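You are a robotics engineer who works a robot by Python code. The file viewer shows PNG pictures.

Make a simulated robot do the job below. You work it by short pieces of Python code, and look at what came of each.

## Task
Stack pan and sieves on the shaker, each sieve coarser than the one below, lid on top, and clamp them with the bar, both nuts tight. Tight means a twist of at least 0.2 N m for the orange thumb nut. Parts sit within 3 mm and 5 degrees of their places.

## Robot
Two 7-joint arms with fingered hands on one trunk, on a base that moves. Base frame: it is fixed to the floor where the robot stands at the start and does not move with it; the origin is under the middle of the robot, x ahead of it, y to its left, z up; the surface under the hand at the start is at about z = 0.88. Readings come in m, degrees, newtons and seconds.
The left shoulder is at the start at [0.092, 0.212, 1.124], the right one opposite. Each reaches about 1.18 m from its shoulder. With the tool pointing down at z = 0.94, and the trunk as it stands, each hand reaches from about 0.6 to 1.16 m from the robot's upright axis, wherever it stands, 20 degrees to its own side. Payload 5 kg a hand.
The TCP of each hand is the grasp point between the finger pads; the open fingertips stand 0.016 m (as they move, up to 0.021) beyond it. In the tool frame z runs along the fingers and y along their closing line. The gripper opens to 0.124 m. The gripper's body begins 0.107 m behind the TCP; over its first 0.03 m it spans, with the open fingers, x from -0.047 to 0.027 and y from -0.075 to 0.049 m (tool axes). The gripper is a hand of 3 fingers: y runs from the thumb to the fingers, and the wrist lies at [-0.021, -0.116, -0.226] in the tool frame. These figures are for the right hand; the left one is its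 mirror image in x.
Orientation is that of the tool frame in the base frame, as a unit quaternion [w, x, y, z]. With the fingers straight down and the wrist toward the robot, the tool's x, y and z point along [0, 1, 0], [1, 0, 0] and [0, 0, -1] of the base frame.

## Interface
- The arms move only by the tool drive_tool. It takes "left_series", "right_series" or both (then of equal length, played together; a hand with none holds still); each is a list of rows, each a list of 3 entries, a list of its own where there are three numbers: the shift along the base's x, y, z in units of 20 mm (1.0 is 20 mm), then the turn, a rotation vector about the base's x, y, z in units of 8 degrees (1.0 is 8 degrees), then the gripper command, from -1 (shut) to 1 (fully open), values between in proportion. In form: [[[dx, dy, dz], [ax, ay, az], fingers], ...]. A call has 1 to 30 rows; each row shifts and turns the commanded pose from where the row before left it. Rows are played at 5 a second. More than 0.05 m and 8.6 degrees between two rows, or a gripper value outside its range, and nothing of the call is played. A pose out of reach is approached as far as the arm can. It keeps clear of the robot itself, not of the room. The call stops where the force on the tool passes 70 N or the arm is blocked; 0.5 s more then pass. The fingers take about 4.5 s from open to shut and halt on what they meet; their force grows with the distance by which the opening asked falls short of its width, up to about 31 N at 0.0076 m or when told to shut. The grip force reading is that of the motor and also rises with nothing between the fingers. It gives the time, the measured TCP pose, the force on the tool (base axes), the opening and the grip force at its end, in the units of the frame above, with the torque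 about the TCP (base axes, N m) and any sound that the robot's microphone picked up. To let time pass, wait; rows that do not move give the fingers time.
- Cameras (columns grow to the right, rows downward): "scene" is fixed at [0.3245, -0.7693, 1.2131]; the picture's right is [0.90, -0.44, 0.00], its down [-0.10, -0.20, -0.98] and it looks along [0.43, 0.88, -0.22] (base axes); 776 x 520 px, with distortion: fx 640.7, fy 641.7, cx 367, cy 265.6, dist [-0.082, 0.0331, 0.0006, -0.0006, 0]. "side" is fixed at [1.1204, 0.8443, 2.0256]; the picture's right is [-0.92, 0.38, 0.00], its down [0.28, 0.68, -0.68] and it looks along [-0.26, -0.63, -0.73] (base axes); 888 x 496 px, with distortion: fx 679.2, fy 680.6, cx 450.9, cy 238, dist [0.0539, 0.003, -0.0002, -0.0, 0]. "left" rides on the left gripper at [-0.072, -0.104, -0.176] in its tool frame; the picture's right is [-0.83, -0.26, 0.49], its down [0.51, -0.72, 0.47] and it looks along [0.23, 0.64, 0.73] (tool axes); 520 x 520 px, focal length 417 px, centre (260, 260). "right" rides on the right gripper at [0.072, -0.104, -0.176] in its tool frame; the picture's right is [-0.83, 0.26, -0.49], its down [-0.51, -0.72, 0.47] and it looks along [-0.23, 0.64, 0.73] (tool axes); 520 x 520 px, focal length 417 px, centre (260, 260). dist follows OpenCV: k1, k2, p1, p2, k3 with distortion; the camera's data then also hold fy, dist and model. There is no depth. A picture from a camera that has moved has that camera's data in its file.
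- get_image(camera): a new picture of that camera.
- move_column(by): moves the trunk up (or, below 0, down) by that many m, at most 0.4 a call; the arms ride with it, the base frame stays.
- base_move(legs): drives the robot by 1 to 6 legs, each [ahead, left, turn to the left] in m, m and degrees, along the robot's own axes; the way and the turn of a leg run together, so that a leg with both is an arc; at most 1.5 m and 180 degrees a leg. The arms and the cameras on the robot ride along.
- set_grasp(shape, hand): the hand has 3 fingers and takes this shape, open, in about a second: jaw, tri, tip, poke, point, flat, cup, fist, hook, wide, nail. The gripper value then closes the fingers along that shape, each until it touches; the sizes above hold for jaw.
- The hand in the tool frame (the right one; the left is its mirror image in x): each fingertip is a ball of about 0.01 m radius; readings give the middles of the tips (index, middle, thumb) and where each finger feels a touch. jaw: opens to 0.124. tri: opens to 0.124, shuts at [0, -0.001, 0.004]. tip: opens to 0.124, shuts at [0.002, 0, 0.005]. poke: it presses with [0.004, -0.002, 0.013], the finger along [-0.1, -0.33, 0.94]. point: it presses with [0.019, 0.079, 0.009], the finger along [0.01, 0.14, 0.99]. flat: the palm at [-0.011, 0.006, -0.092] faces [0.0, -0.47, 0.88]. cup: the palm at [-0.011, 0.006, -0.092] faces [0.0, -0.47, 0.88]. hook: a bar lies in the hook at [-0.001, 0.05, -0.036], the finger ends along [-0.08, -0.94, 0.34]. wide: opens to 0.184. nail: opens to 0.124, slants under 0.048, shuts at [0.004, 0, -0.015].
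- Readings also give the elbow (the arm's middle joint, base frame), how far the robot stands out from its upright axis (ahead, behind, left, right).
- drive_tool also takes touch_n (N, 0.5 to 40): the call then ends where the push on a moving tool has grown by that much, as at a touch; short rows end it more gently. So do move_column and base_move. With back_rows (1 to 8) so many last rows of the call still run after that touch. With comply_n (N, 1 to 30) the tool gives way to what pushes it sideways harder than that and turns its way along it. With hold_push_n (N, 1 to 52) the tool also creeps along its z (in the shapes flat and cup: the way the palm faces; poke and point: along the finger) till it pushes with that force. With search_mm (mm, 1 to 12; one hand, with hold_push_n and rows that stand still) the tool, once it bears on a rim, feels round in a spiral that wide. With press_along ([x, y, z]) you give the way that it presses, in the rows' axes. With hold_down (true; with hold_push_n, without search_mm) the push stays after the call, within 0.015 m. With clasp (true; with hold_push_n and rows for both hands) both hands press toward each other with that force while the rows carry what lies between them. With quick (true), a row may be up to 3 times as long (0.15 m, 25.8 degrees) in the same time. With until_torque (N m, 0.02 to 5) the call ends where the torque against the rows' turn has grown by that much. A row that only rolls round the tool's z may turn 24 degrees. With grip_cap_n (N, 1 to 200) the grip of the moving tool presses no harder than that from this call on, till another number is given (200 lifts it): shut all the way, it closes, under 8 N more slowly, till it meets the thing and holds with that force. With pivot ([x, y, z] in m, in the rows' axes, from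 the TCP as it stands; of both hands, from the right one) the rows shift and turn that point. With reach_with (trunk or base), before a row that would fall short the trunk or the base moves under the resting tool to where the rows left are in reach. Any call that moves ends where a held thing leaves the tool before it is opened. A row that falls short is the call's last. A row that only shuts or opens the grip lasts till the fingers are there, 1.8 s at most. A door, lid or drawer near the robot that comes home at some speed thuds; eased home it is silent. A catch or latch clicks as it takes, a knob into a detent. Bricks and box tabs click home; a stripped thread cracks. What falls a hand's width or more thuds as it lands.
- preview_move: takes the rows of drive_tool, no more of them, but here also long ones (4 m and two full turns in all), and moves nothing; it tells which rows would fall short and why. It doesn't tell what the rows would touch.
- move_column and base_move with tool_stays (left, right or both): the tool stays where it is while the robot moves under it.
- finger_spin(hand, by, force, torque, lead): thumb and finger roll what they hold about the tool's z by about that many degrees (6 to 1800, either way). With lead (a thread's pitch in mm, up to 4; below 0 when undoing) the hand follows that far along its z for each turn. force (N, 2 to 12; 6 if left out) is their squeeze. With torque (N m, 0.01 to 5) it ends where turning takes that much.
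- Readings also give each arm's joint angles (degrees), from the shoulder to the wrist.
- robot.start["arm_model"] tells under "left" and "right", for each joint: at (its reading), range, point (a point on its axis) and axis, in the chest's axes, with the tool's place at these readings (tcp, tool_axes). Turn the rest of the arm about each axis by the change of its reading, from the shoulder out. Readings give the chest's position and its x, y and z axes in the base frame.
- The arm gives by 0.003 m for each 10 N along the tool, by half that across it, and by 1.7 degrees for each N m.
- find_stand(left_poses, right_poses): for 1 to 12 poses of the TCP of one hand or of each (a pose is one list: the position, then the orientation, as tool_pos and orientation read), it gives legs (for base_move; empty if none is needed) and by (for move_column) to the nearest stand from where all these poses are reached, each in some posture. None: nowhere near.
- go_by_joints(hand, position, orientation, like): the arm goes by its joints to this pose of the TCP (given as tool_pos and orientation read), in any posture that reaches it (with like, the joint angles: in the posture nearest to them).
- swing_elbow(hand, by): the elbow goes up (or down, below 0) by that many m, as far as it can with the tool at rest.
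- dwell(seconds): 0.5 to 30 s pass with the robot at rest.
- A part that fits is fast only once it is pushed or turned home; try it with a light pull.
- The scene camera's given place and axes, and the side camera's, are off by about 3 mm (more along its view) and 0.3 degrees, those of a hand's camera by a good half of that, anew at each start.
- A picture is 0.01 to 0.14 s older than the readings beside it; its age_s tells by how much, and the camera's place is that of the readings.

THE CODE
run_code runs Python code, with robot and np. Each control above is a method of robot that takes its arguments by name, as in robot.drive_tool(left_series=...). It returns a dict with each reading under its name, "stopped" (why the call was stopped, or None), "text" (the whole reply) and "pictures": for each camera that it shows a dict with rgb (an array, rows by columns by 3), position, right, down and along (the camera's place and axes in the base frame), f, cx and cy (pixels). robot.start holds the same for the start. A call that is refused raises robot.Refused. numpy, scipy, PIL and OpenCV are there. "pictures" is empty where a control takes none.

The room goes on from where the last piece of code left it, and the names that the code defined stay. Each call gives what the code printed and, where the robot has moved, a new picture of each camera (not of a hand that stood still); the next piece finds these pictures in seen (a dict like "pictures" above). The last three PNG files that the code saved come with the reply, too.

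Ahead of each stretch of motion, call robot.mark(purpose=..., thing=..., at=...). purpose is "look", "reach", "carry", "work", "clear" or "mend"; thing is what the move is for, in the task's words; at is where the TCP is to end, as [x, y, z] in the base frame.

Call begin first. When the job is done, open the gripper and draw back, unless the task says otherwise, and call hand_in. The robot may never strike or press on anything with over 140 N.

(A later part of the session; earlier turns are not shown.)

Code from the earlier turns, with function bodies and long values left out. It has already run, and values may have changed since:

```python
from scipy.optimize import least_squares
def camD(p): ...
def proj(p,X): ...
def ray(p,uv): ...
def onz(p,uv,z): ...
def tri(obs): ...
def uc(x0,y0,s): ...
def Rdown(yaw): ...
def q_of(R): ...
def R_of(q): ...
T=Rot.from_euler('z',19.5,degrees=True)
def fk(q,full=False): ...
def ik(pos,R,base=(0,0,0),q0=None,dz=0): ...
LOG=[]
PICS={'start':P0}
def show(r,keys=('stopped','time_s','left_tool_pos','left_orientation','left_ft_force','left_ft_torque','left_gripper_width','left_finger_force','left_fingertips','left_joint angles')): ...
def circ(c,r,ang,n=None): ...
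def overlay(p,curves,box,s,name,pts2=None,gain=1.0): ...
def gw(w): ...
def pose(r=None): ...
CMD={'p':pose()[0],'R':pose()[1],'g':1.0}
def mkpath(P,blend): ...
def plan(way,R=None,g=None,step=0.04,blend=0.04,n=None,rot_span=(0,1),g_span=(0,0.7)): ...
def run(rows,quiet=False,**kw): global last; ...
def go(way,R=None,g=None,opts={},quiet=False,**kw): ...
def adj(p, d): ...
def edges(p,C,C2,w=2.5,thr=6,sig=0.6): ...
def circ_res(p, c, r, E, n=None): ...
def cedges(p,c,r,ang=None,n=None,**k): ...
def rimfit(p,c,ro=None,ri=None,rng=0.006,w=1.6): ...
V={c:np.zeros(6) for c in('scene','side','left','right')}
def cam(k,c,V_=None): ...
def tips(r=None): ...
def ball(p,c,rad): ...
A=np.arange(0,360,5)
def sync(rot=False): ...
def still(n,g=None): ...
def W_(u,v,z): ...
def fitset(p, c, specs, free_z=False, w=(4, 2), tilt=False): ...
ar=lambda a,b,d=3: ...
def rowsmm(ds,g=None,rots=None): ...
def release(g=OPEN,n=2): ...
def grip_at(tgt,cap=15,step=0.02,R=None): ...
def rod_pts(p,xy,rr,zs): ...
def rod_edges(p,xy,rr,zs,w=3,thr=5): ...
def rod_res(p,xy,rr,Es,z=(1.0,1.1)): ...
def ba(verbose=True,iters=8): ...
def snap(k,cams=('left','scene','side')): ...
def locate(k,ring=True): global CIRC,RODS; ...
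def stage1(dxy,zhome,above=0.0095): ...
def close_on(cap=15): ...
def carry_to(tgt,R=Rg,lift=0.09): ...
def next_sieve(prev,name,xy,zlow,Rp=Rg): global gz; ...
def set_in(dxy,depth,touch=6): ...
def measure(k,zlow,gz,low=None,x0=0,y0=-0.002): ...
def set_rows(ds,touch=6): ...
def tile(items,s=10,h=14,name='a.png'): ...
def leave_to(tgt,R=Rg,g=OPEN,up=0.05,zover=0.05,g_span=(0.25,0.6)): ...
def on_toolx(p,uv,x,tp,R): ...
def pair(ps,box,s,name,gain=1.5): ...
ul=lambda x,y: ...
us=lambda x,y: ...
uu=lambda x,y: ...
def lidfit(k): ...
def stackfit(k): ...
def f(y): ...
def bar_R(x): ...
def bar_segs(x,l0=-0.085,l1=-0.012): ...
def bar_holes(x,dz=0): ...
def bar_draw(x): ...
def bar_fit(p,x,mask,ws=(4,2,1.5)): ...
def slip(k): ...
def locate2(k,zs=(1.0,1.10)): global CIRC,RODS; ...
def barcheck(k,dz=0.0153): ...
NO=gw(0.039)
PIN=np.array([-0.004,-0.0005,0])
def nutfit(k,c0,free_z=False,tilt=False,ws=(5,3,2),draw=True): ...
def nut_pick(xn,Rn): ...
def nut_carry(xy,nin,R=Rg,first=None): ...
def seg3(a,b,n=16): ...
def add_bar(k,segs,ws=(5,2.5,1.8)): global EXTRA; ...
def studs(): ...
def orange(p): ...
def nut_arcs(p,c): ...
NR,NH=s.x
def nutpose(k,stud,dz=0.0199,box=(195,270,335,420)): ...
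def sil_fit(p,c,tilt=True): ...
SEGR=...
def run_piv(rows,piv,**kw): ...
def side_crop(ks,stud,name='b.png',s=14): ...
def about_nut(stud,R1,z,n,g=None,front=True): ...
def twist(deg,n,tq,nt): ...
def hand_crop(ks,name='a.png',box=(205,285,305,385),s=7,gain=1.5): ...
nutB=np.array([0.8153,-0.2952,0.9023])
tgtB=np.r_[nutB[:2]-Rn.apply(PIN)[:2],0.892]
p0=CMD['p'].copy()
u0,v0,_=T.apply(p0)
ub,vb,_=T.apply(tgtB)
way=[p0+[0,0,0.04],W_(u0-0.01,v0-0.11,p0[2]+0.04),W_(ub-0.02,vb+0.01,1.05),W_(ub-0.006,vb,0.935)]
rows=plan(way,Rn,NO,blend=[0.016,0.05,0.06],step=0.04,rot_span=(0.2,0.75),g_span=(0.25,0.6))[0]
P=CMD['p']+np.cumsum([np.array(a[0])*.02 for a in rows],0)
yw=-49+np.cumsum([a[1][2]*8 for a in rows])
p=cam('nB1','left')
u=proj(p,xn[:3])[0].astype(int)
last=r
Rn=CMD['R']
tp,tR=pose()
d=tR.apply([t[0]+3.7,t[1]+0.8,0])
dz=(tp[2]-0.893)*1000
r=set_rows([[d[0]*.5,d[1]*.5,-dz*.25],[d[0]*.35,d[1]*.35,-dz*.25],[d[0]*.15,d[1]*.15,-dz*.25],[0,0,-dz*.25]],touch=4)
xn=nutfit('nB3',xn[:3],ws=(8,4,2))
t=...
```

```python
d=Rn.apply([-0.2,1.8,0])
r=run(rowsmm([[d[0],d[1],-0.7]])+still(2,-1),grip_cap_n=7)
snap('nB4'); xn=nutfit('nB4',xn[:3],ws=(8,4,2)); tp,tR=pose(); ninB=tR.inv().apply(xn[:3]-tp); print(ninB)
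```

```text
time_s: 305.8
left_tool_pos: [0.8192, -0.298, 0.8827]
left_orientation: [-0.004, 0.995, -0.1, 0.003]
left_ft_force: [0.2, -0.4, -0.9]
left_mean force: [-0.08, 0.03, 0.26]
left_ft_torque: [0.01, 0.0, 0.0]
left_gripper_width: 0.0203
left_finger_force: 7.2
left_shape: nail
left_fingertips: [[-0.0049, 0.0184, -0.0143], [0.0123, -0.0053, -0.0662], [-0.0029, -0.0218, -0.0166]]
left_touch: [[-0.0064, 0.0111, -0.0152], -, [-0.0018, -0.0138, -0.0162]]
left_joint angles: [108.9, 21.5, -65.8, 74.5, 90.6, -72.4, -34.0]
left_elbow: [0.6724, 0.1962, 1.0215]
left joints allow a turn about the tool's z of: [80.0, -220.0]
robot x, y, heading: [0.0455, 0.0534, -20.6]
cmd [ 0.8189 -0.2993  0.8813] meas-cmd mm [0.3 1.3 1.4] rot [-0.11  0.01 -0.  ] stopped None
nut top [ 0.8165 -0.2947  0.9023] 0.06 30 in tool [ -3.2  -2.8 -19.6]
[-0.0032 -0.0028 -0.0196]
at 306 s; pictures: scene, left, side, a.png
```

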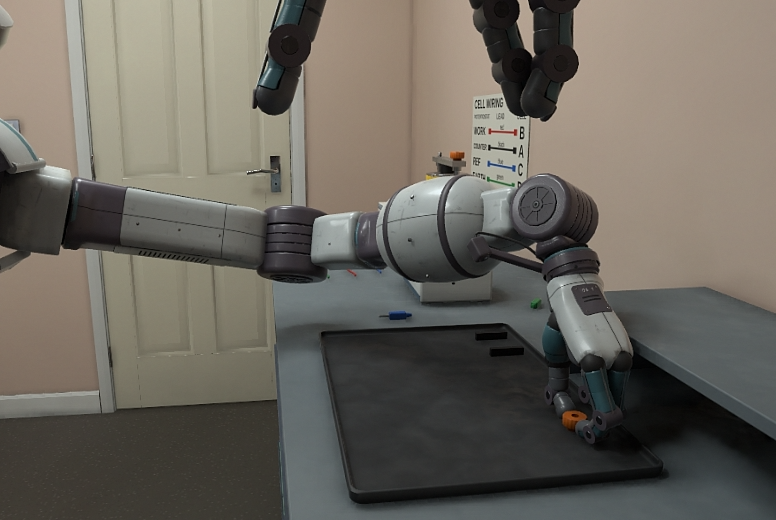

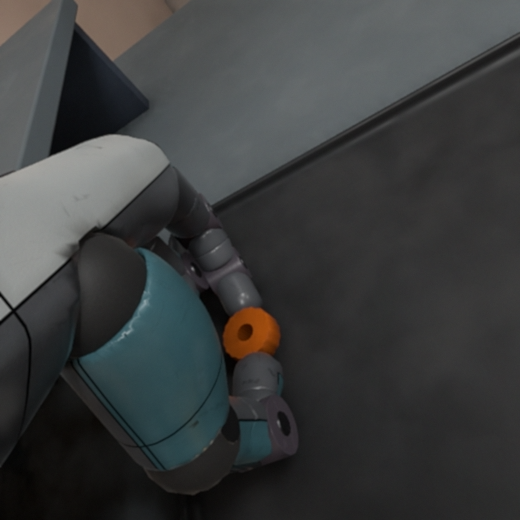

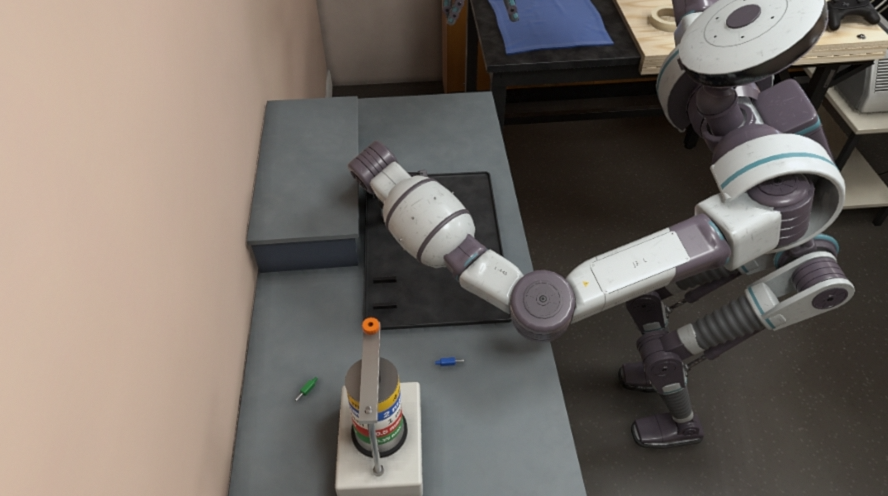

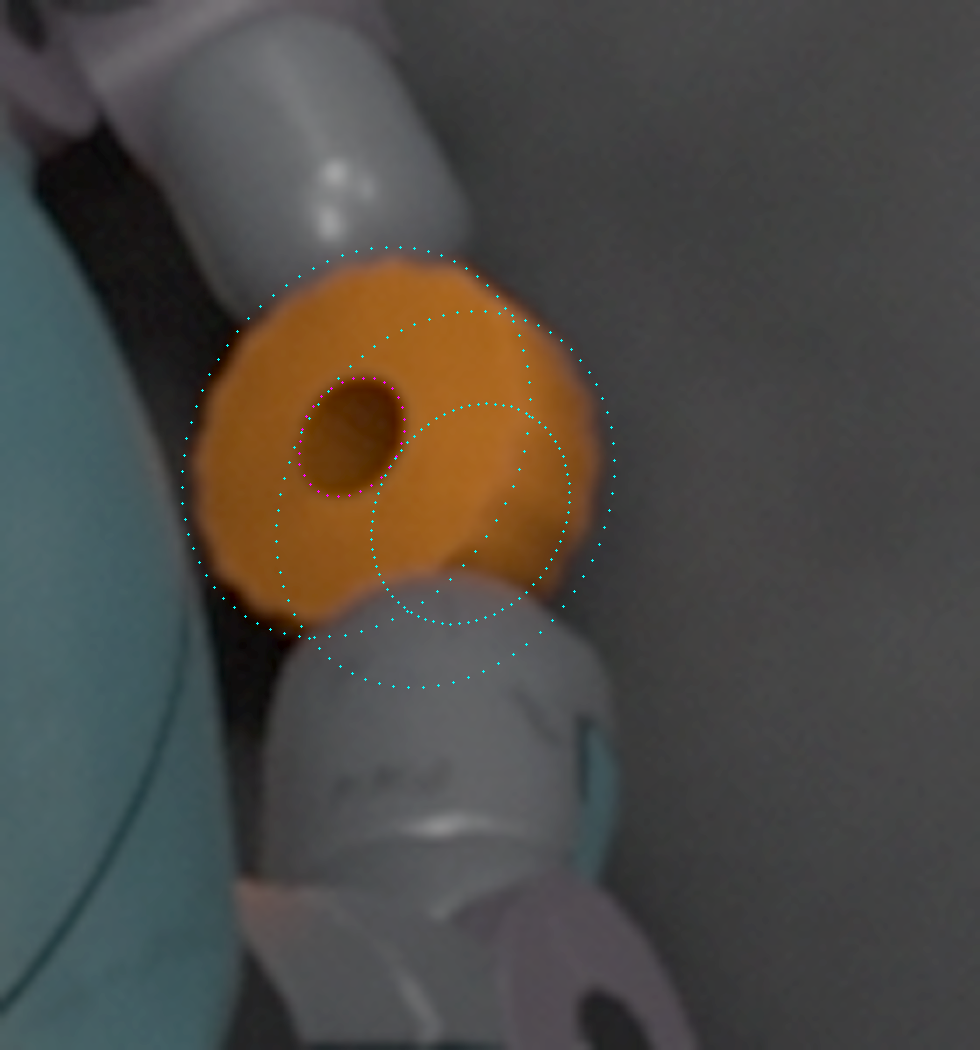

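```python
nin=ninB.copy(); RB=Rdown(0)
tgt=np.r_[V['rodL'][:2]-RB.apply(nin)[:2],1.164]; p0=CMD['p'].copy(); u0,v0,_=T.apply(p0); tu,tv,_=T.apply(tgt)
way=[W_(u0-0.004,v0,0.915),W_(u0-0.03,v0+0.04,1.02),W_(0.835,0.40,1.19),tgt+[0,0,0.028],tgt]
rows,*_=plan(way,RB,step=0.038,blend=[0.015,0.05,0.08,0.02],rot_span=(0.22,0.8))
t=robot.preview_move(left_series=rows)['text']; print(len(rows),t); assert t.startswith('every row')
P=CMD['p']+np.cumsum([np.array(a[0])*.02 for a in rows],0); yw=-101.5+np.cumsum([a[1][2]*8 for a in rows])
print(np.c_[T.apply(P),yw].round(3))
robot.mark(purpose='carry',thing='thumb nut',at=[*tgt[:2],1.148])
r=run(rows)
snap('nB5'); x,b,st=nutpose('nB5','rodL',dz=0.0196)
```

```text
25 every row is in reach
left fingertips at the last pose, as now bent (base frame): [[1.065, 0.35, 1.18], [1.042, 0.368, 1.231], [1.024, 0.352, 1.182]]
[[   0.871   -0.009    0.888 -101.5  ]
 [   0.869   -0.008    0.907 -101.5  ]
 [   0.862   -0.       0.937 -101.5  ]
 [   0.854    0.013    0.973 -101.5  ]
 [   0.846    0.031    1.006 -101.5  ]
 [   0.842    0.06     1.032 -101.5  ]
 [   0.841    0.094    1.049  -96.251]
 [   0.84     0.13     1.065  -88.298]
 [   0.839    0.165    1.082  -80.346]
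 [   0.839    0.2      1.098  -72.393]
 [   0.838    0.235    1.114  -64.44 ]
 [   0.837    0.271    1.13   -56.488]
 [   0.837    0.306    1.147  -48.535]
 [   0.836    0.341    1.163  -40.582]
 [   0.837    0.378    1.175  -32.629]
 [   0.838    0.415    1.185  -24.677]
 [   0.841    0.454    1.189  -16.724]
 [   0.846    0.492    1.191   -8.771]
 [   0.85     0.531    1.191   -0.818]
 [   0.855    0.569    1.191   -0.023]
 [   0.859    0.608    1.191   -0.023]
 [   0.863    0.646    1.192   -0.023]
 [   0.867    0.678    1.188   -0.023]
 [   0.868    0.684    1.17    -0.023]
 [   0.868    0.684    1.164   -0.023]]
time_s: 311.3
left_tool_pos: [1.0464, 0.3561, 1.1657]
left_orientation: [0.001, 0.707, 0.707, 0.002]
left_ft_force: [-0.2, 0.2, -0.8]
left_ft_torque: [0.02, -0.02, -0.02]
left_gripper_width: 0.0196
left_finger_force: 6.4
left_shape: nail
left_fingertips: [[-0.0049, 0.0184, -0.0143], [0.0132, -0.0031, -0.0711], [-0.0035, -0.0227, -0.0163]]
left_touch: [[-0.006, 0.0113, -0.0147], -, [-0.0021, -0.0144, -0.0176]]
left_joint angles: [128.3, 63.1, -61.3, 71.8, 64.7, -87.4, 23.1]
left_elbow: [0.5742, 0.5212, 1.1669]
left joints allow a turn about the tool's z of: [80.0, -110.0]
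robot x, y, heading: [0.0455, 0.0534, -20.6]
cmd [1.0462 0.355  1.164 ] meas-cmd mm [0.2 1.1 1.7] rot [ 0.08 -0.24 -0.  ] stopped None
tilt (u,v) deg [-2.8 -0.1] 0.24 | stud-top [ -3.2  -2.  -30.6] | stud-bottom [ -3.   -1.3 -14.7]
at 311 s; pictures: scene, left, side, a.png, b.png
```

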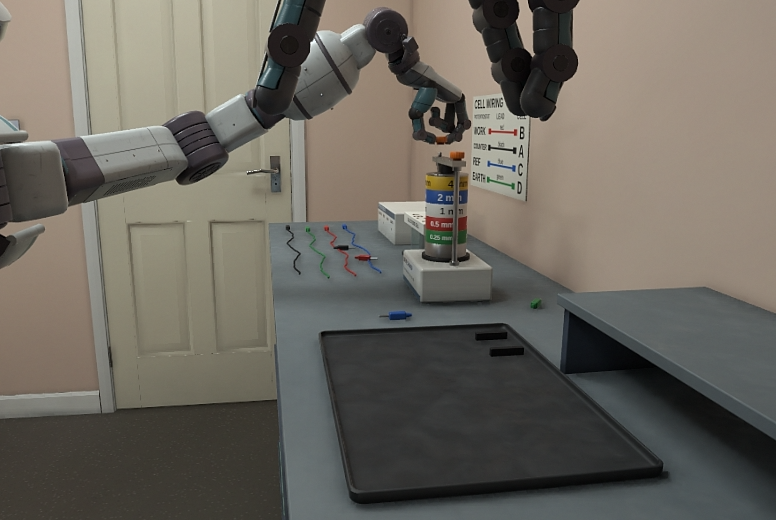

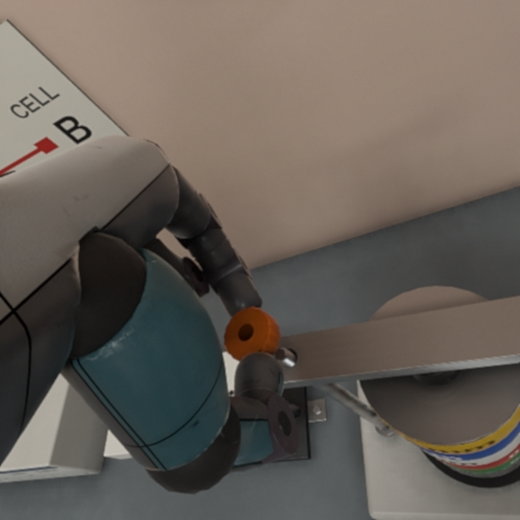

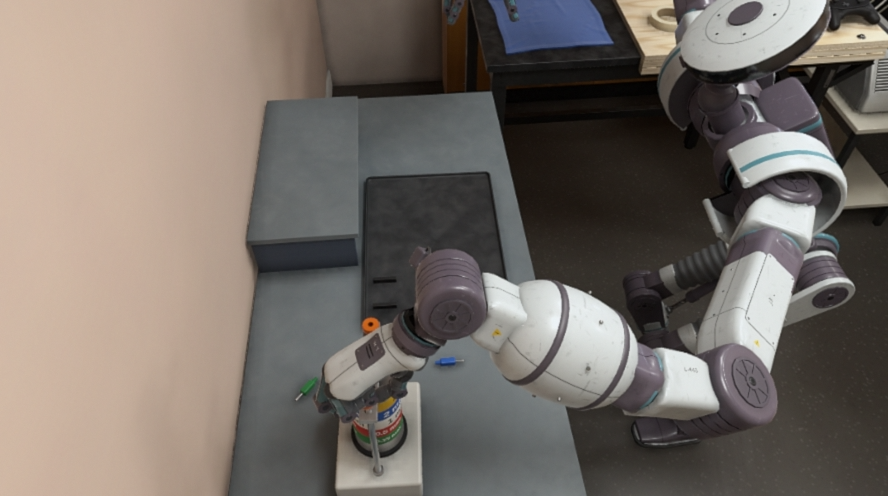

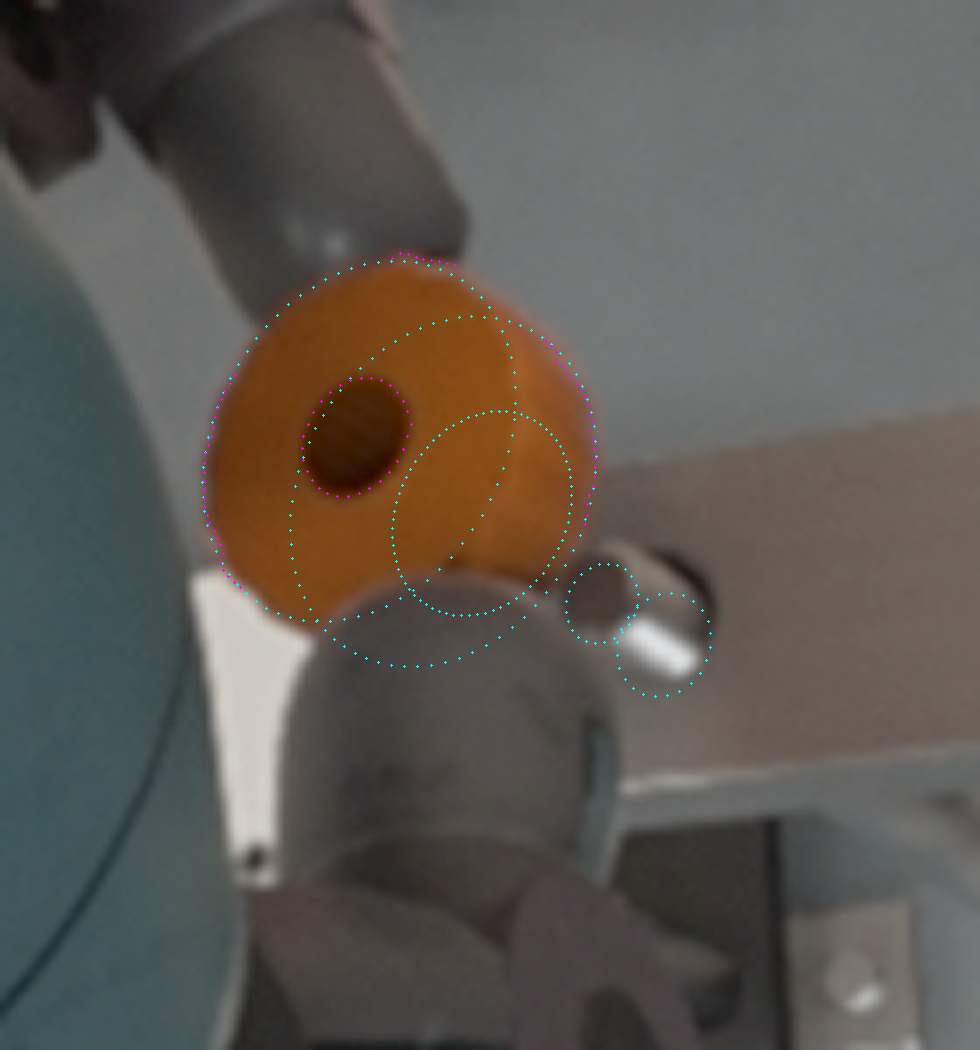

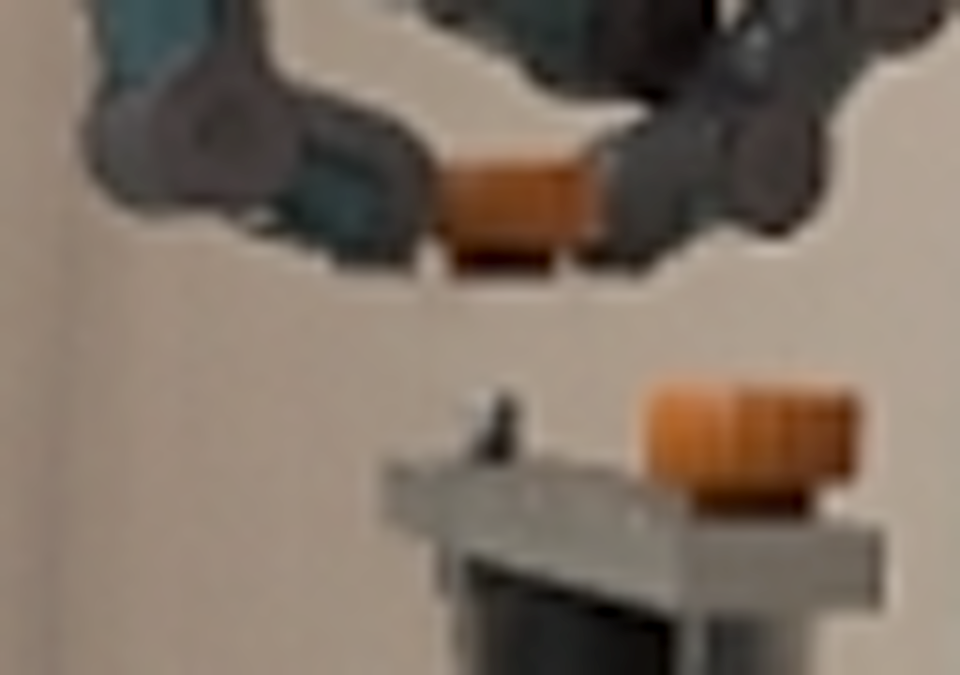

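```python
p=cam('nB5','left')
print(V['rodL'],p['position'], cam('nB4','left')['position'])
tp,tR=pose(); print(tR.inv().apply(np.array(PICS['nB5']['left']['position'])-tp), tR.inv().apply(np.array(seen['left']['position'])-tp))
print(SEGR)
st=np.r_[V['rodL'][:2],V['topR'][2]]
overlay(p,studs(),(268,338,304,374),26,'a.png',gain=1.6)
```

```text
[1.0434 0.3518 1.1531] [0.9433 0.2857 1.3415] [ 0.7694 -0.183   1.0577]
[-0.0707 -0.1023 -0.1784] [-0.0707 -0.1023 -0.1784]
[([-0.011, -0.085, 0], [0.011, -0.085, 0]), ([0.0125, -0.084, 0], [0.0125, -0.075, 0]), ([-0.0125, -0.084, 0], [-0.0125, -0.07, 0]), ([-0.011, 0.085, 0], [0.011, 0.085, 0]), ([0.013, 0.083, 0], [0.013, 0.062, 0]), ([-0.013, 0.083, 0], [-0.013, 0.05, 0])]
at 311 s; pictures: a.png
```

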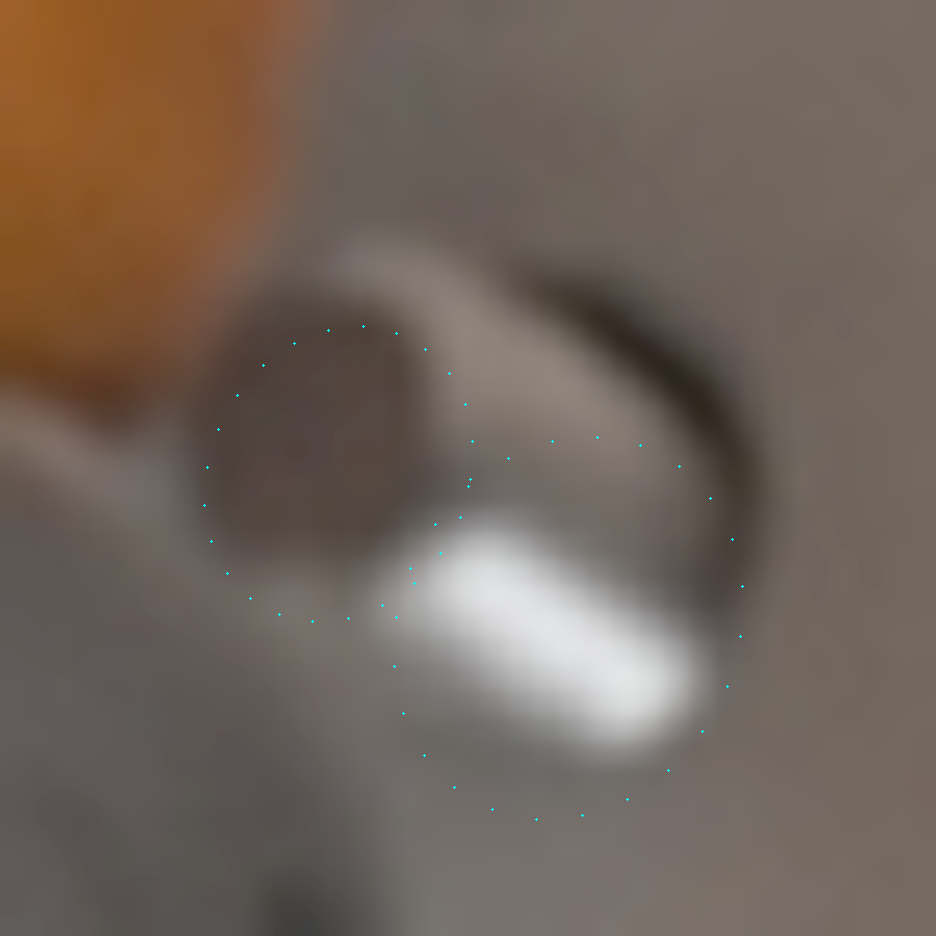

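```python
x1=nutfit('nB5',tp+tR.apply(nin),draw=False); print(x)
def backz(p,uv,z,x0):
    s=least_squares(lambda q:proj(p,np.r_[q,z])[0]-uv,x0[:2],x_scale=.001); return np.r_[s.x,z]
uv0=proj(p,st)[0]; uv=uv0+(np.array([312,432])-[338,474])/26
s1=backz(p,uv,st[2],st); print('stud',s1,(s1-st)*1000,'stud-nut',(s1-x1[:3])*1000)
print('per mm z', (backz(p,uv,st[2]+.001,st)-s1)*1000)
ps=cam('nB5','scene'); print(proj(ps,st),proj(ps,x1[:3]),proj(ps,x1[:3]-[0,0,.016]))
u=proj(ps,st)[0].astype(int)
overlay(ps,[circ(x1[:3],NR,A),circ(x1[:3]-[0,0,.016],.0075,ar(0,360,30))]+studs(),(u[0]-16,u[1]-20,u[0]+16,u[1]+10),30,'a.png',gain=1.3)
```

```text
nut top [1.0466 0.3538 1.1853] 0.12 30 in tool [ -2.3   0.3 -19.6]
[ 1.0466  0.3539  1.1853 -0.0466  0.0141]
stud [1.0445 0.3521 1.1546] [1.0907 0.2372 0.    ] stud-nut [ -2.1092  -1.7535 -30.6355]
per mm z [-0.5418 -0.3555  1.    ]
[[439.9453 151.9758]] [[441.0522 136.7156]] [[440.8933 144.6646]]
at 311 s; pictures: a.png
```

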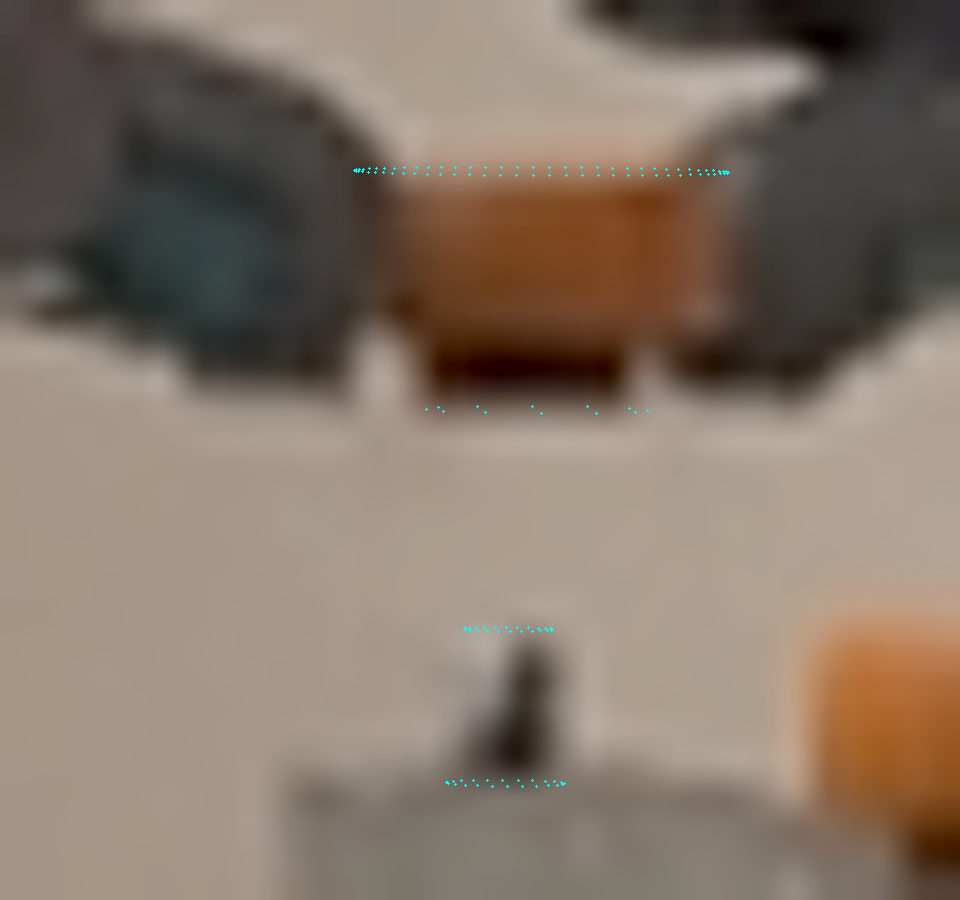

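```python
tp0=pose()[0].copy(); aimB=tp0[:2]+[-0.0024,-0.0013]
r=run(rowsmm([[-1.3,-0.7,-4],[-0.8,-0.4,-4],[-0.3,-0.2,-2.5]]),quiet=True)
tp,tR=pose(); print(tp,'left to aim',((aimB-tp[:2])*1000).round(1))
snap('nB6'); x,b,st=nutpose('nB6','rodL',dz=0.0196)
ps=cam('nB6','scene'); u=proj(ps,st)[0].astype(int)
overlay(ps,[circ(x[:3],NR,A),circ(x[:3]-[0,0,.016],.0075,ar(0,360,30))]+studs(),(u[0]-16,u[1]-20,u[0]+16,u[1]+10),30,'b.png',gain=1.3)
```

```text
cmd [1.0438 0.3537 1.1535] meas-cmd mm [ 1.1  0.6 -0.4] rot [ 0.08 -0.24 -0.  ] stopped None
[1.0449 0.3543 1.1531] left to aim [-0.9  0.5]
tilt (u,v) deg [-1.9  2.2] 0.17 | stud-top [ -1.    0.1 -18. ] | stud-bottom [-0.2  0.4 -2.1]
at 312 s; pictures: scene, left, side, a.png, b.png
```

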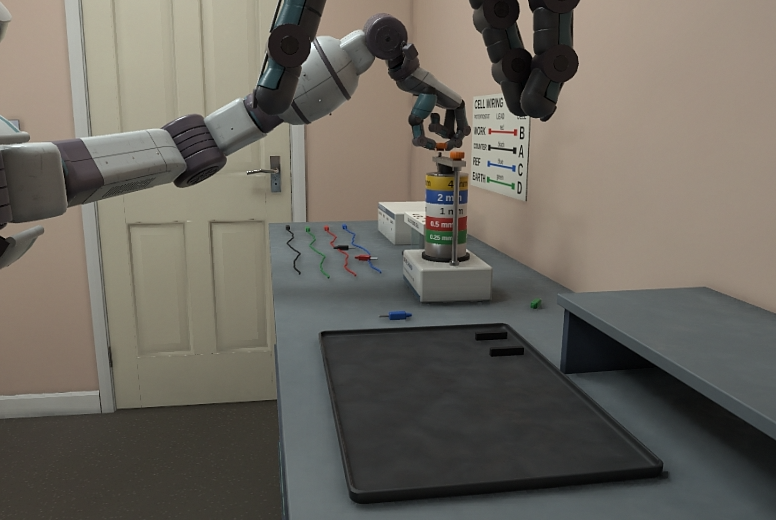

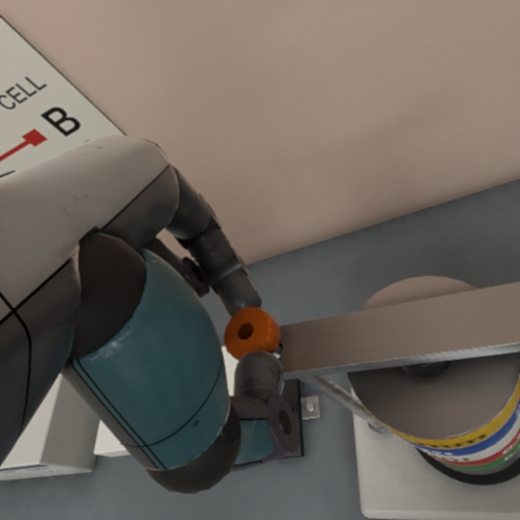

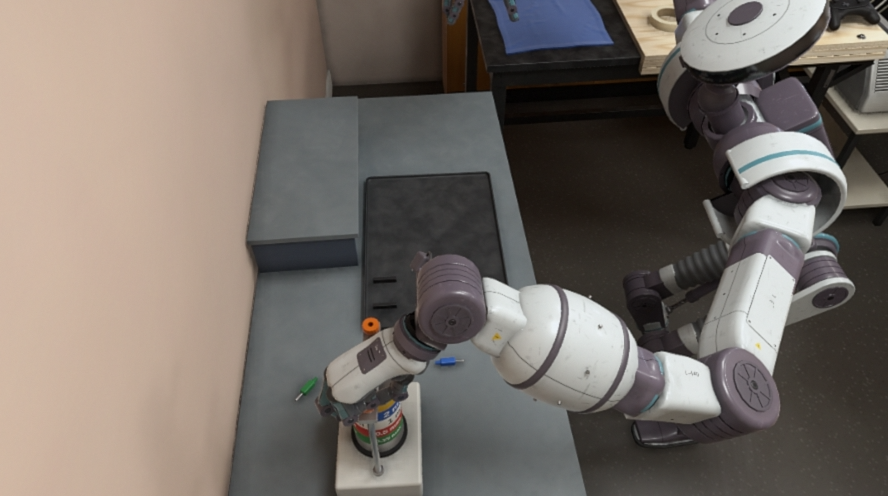

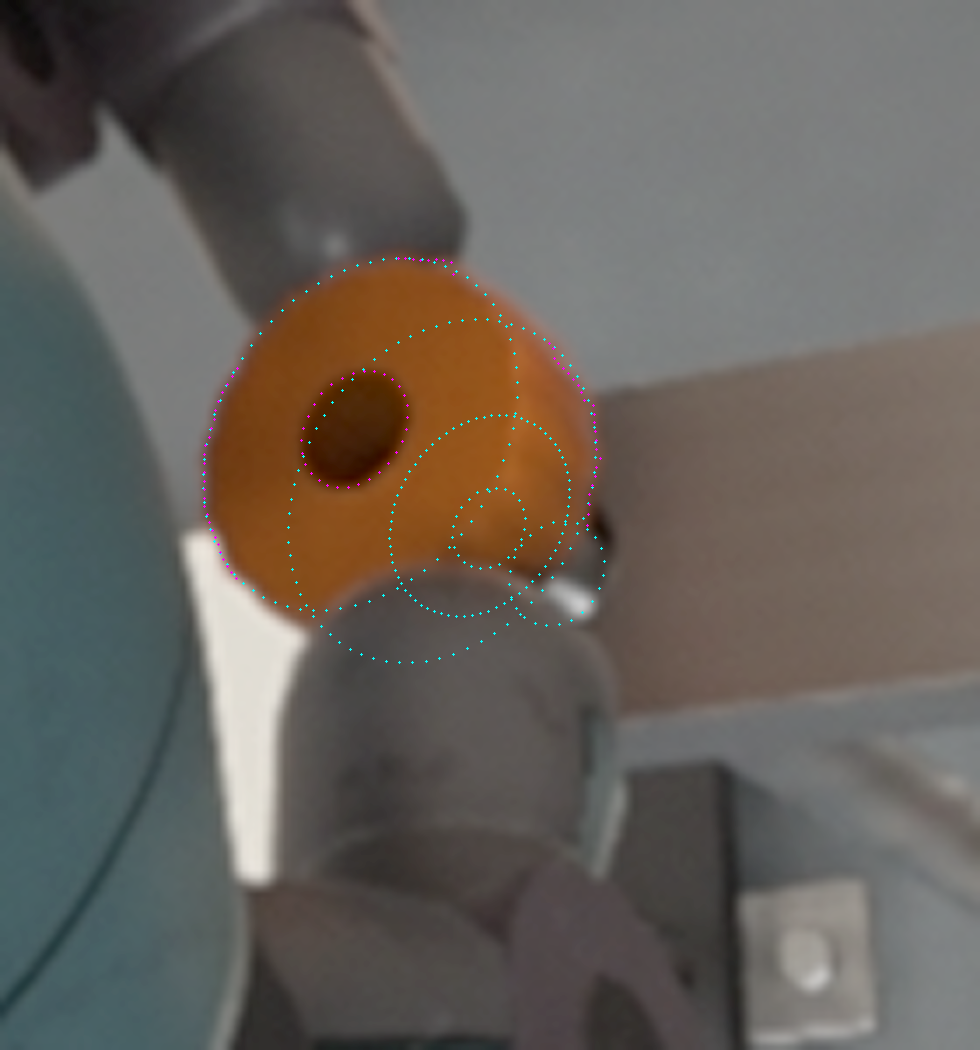

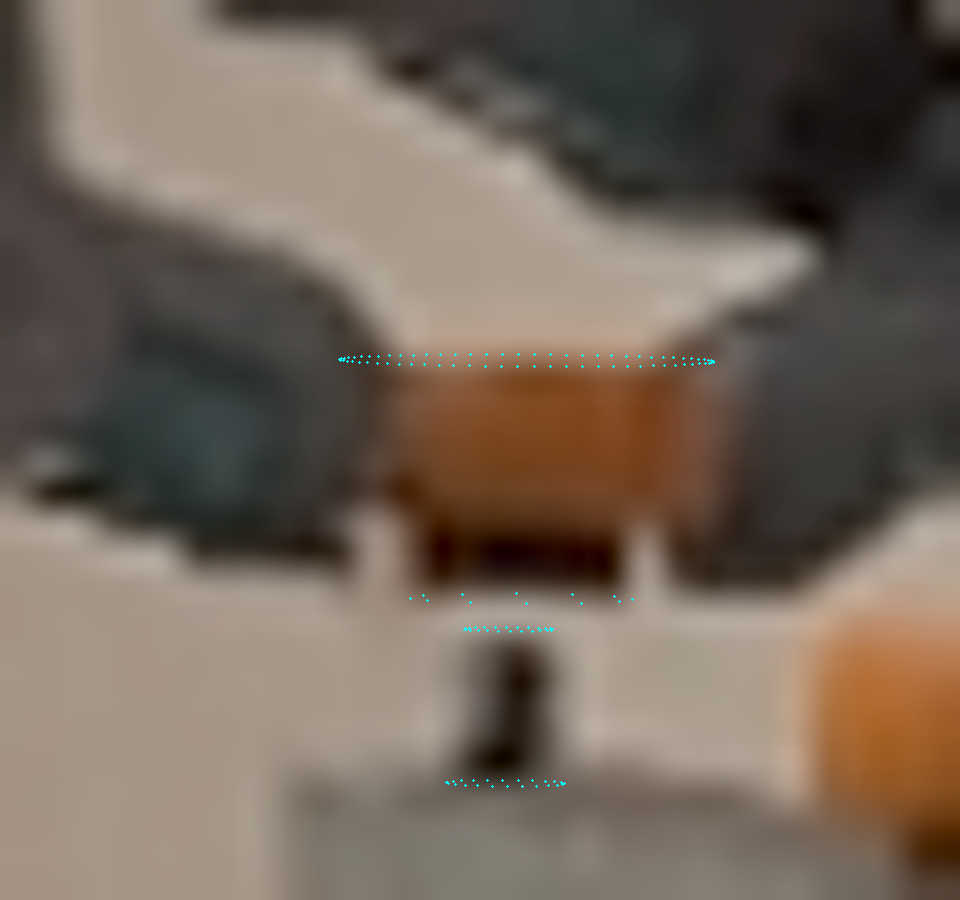

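```python
r=set_rows([[-0.6,0.3,-1.2],[-0.3,0.1,-1.3],[0,0,-1.5],[0,0,-1.3],[0,0,-1.2],[0,0,-1.0]],touch=2.5)
print(r.get('left_touch'))
snap('nB7'); x,b,st=nutpose('nB7','rodL',dz=0.0196)
ps=cam('nB7','scene'); u=proj(ps,st)[0].astype(int)
overlay(ps,[circ(x[:3],NR,A),circ(x[:3]-[0,0,.016],.0075,ar(0,360,30))]+studs(),(u[0]-16,u[1]-20,u[0]+16,u[1]+10),30,'b.png',gain=1.3)
```

```text
cmd [1.0429 0.3541 1.146 ] meas-cmd mm [0.6 1.8 3.5] rot [ 0.08 -0.24 -0.  ] stopped stopped in row 5 (left hand): the force on the tool changed by as much as was asked; the commanded pose now lies on the row's line, as far along as the tool got
{'left_tool_pos': [1.0435, 0.3559, 1.1495], 'left_ft_force': [0.7, -0.3, 0.7], 'left_ft_torque': [-0.06, 0.0, 0.01], 'left_gripper_width': 0.0194}
[]
[[-0.005, 0.0116, -0.0135], None, [-0.0014, -0.014, -0.0171]]
tilt (u,v) deg [-1.3  2.1] 0.17 | stud-top [ -0.3   0.6 -14.4] | stud-bottom [0.4 0.7 1.5]
at 314 s; pictures: scene, left, side, a.png, b.png
```

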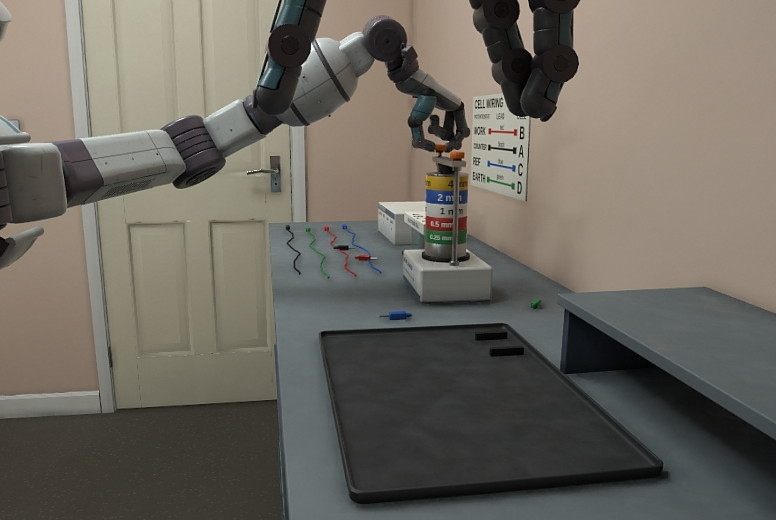

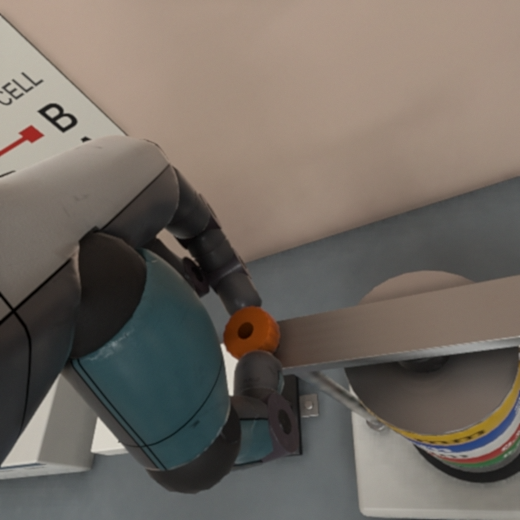

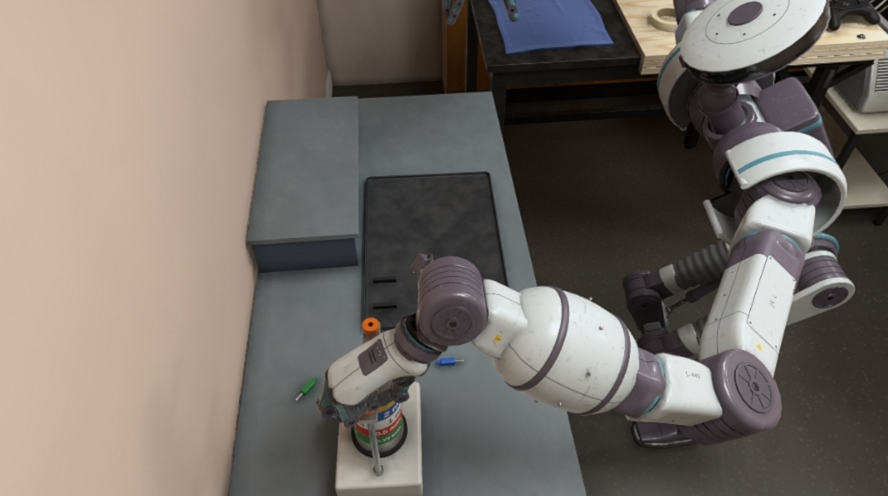

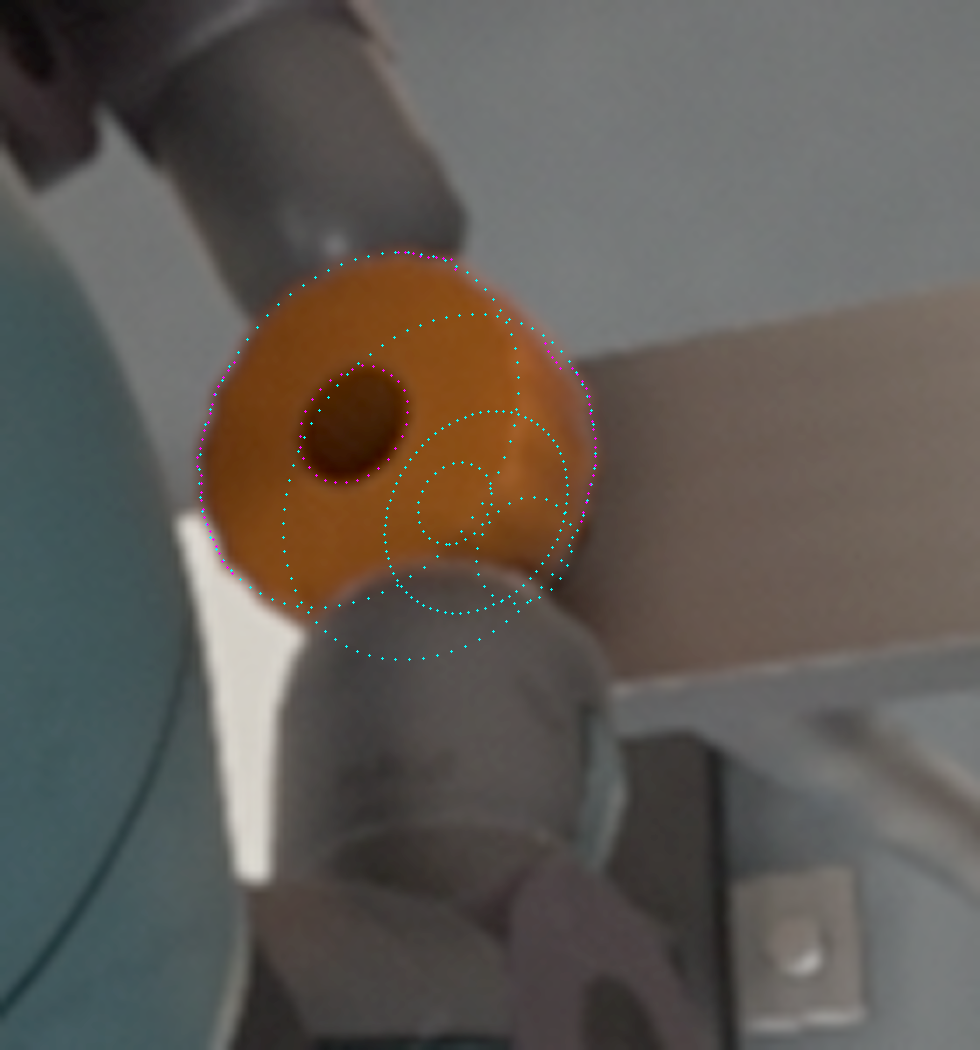

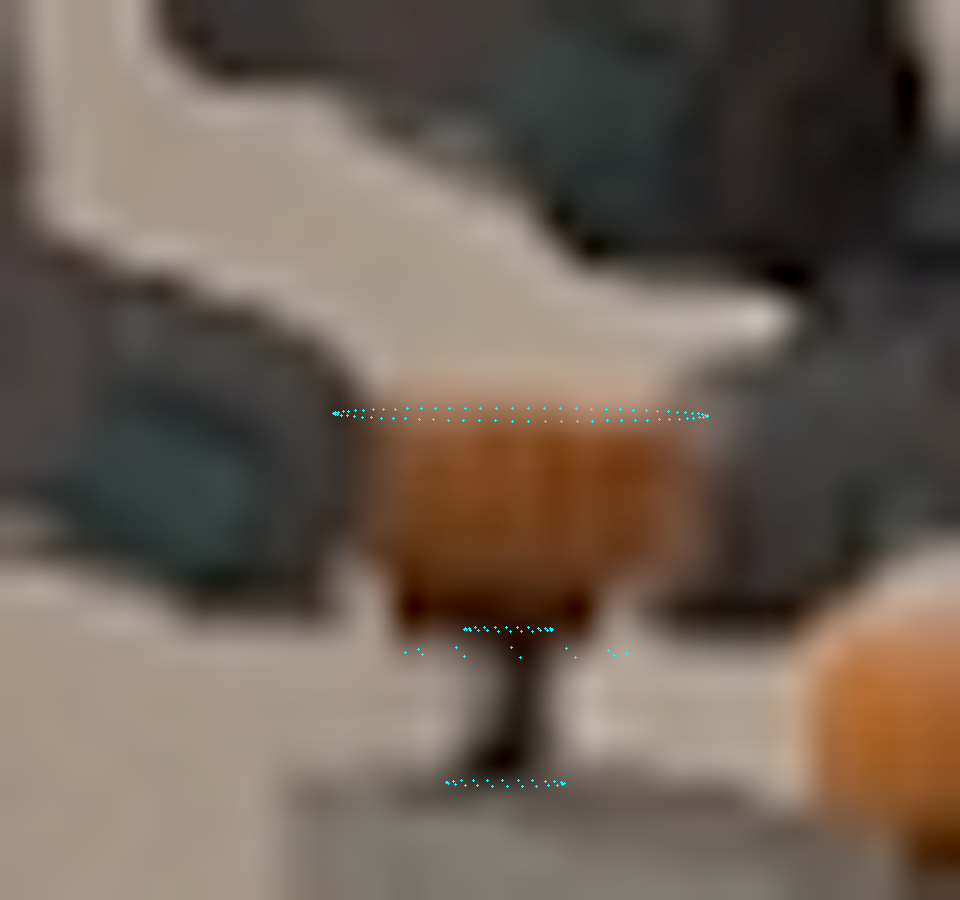

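```python
tp,tR=pose(); piv=tR.apply([-0.0033,-0.0015,-0.016])
robot.mark(purpose='work',thing='thumb nut',at=[float(tp[0]),float(tp[1]),1.142])
r=run_piv(rowsmm([[0,0,0]]*6,-1,[[0,0,-22/6]]*6),piv,hold_push_n=2)
snap('nB8'); x,b,st=nutpose('nB8','rodL',dz=0.0199)
ps=cam('nB8','scene'); u=proj(ps,st)[0].astype(int)
overlay(ps,[circ(x[:3],NR,A),circ(x[:3]-[0,0,.016],.0075,ar(0,360,30))]+studs(),(u[0]-16,u[1]-20,u[0]+16,u[1]+10),30,'b.png',gain=1.3)
```

```text
time_s: 315.6
left_tool_pos: [1.0456, 0.3536, 1.1495]
left_orientation: [0.002, 0.829, 0.559, 0.001]
left_ft_force: [1.3, -0.7, 0.1]
left_ft_torque: [0.0, 0.02, 0.06]
left_gripper_width: 0.0195
left_finger_force: 6.4
left_shape: nail
left_fingertips: [[-0.0054, 0.0189, -0.0145], [0.0132, -0.0031, -0.0711], [-0.0038, -0.0222, -0.0179]]
left_touch: [[-0.0064, 0.0122, -0.014], -, [-0.0031, -0.014, -0.0175]]
left_joint angles: [125.0, 63.3, -57.1, 67.4, 76.7, -83.9, -0.8]
left_elbow: [0.5768, 0.521, 1.1559]
left joints allow a turn about the tool's z of: [60.0, -140.0]
robot x, y, heading: [0.0455, 0.0534, -20.6]
cmd [1.0429 0.3541 1.1495] meas-cmd mm [ 2.7 -0.5  0. ] rot [-0.13 -0.22 -0.02] stopped None
tilt (u,v) deg [ 3.4 -0.3] 0.21 | stud-top [  0.1   1.9 -14.7] | stud-bottom [-0.3  1.   1.2]
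at 316 s; pictures: scene, left, side, a.png, b.png
```

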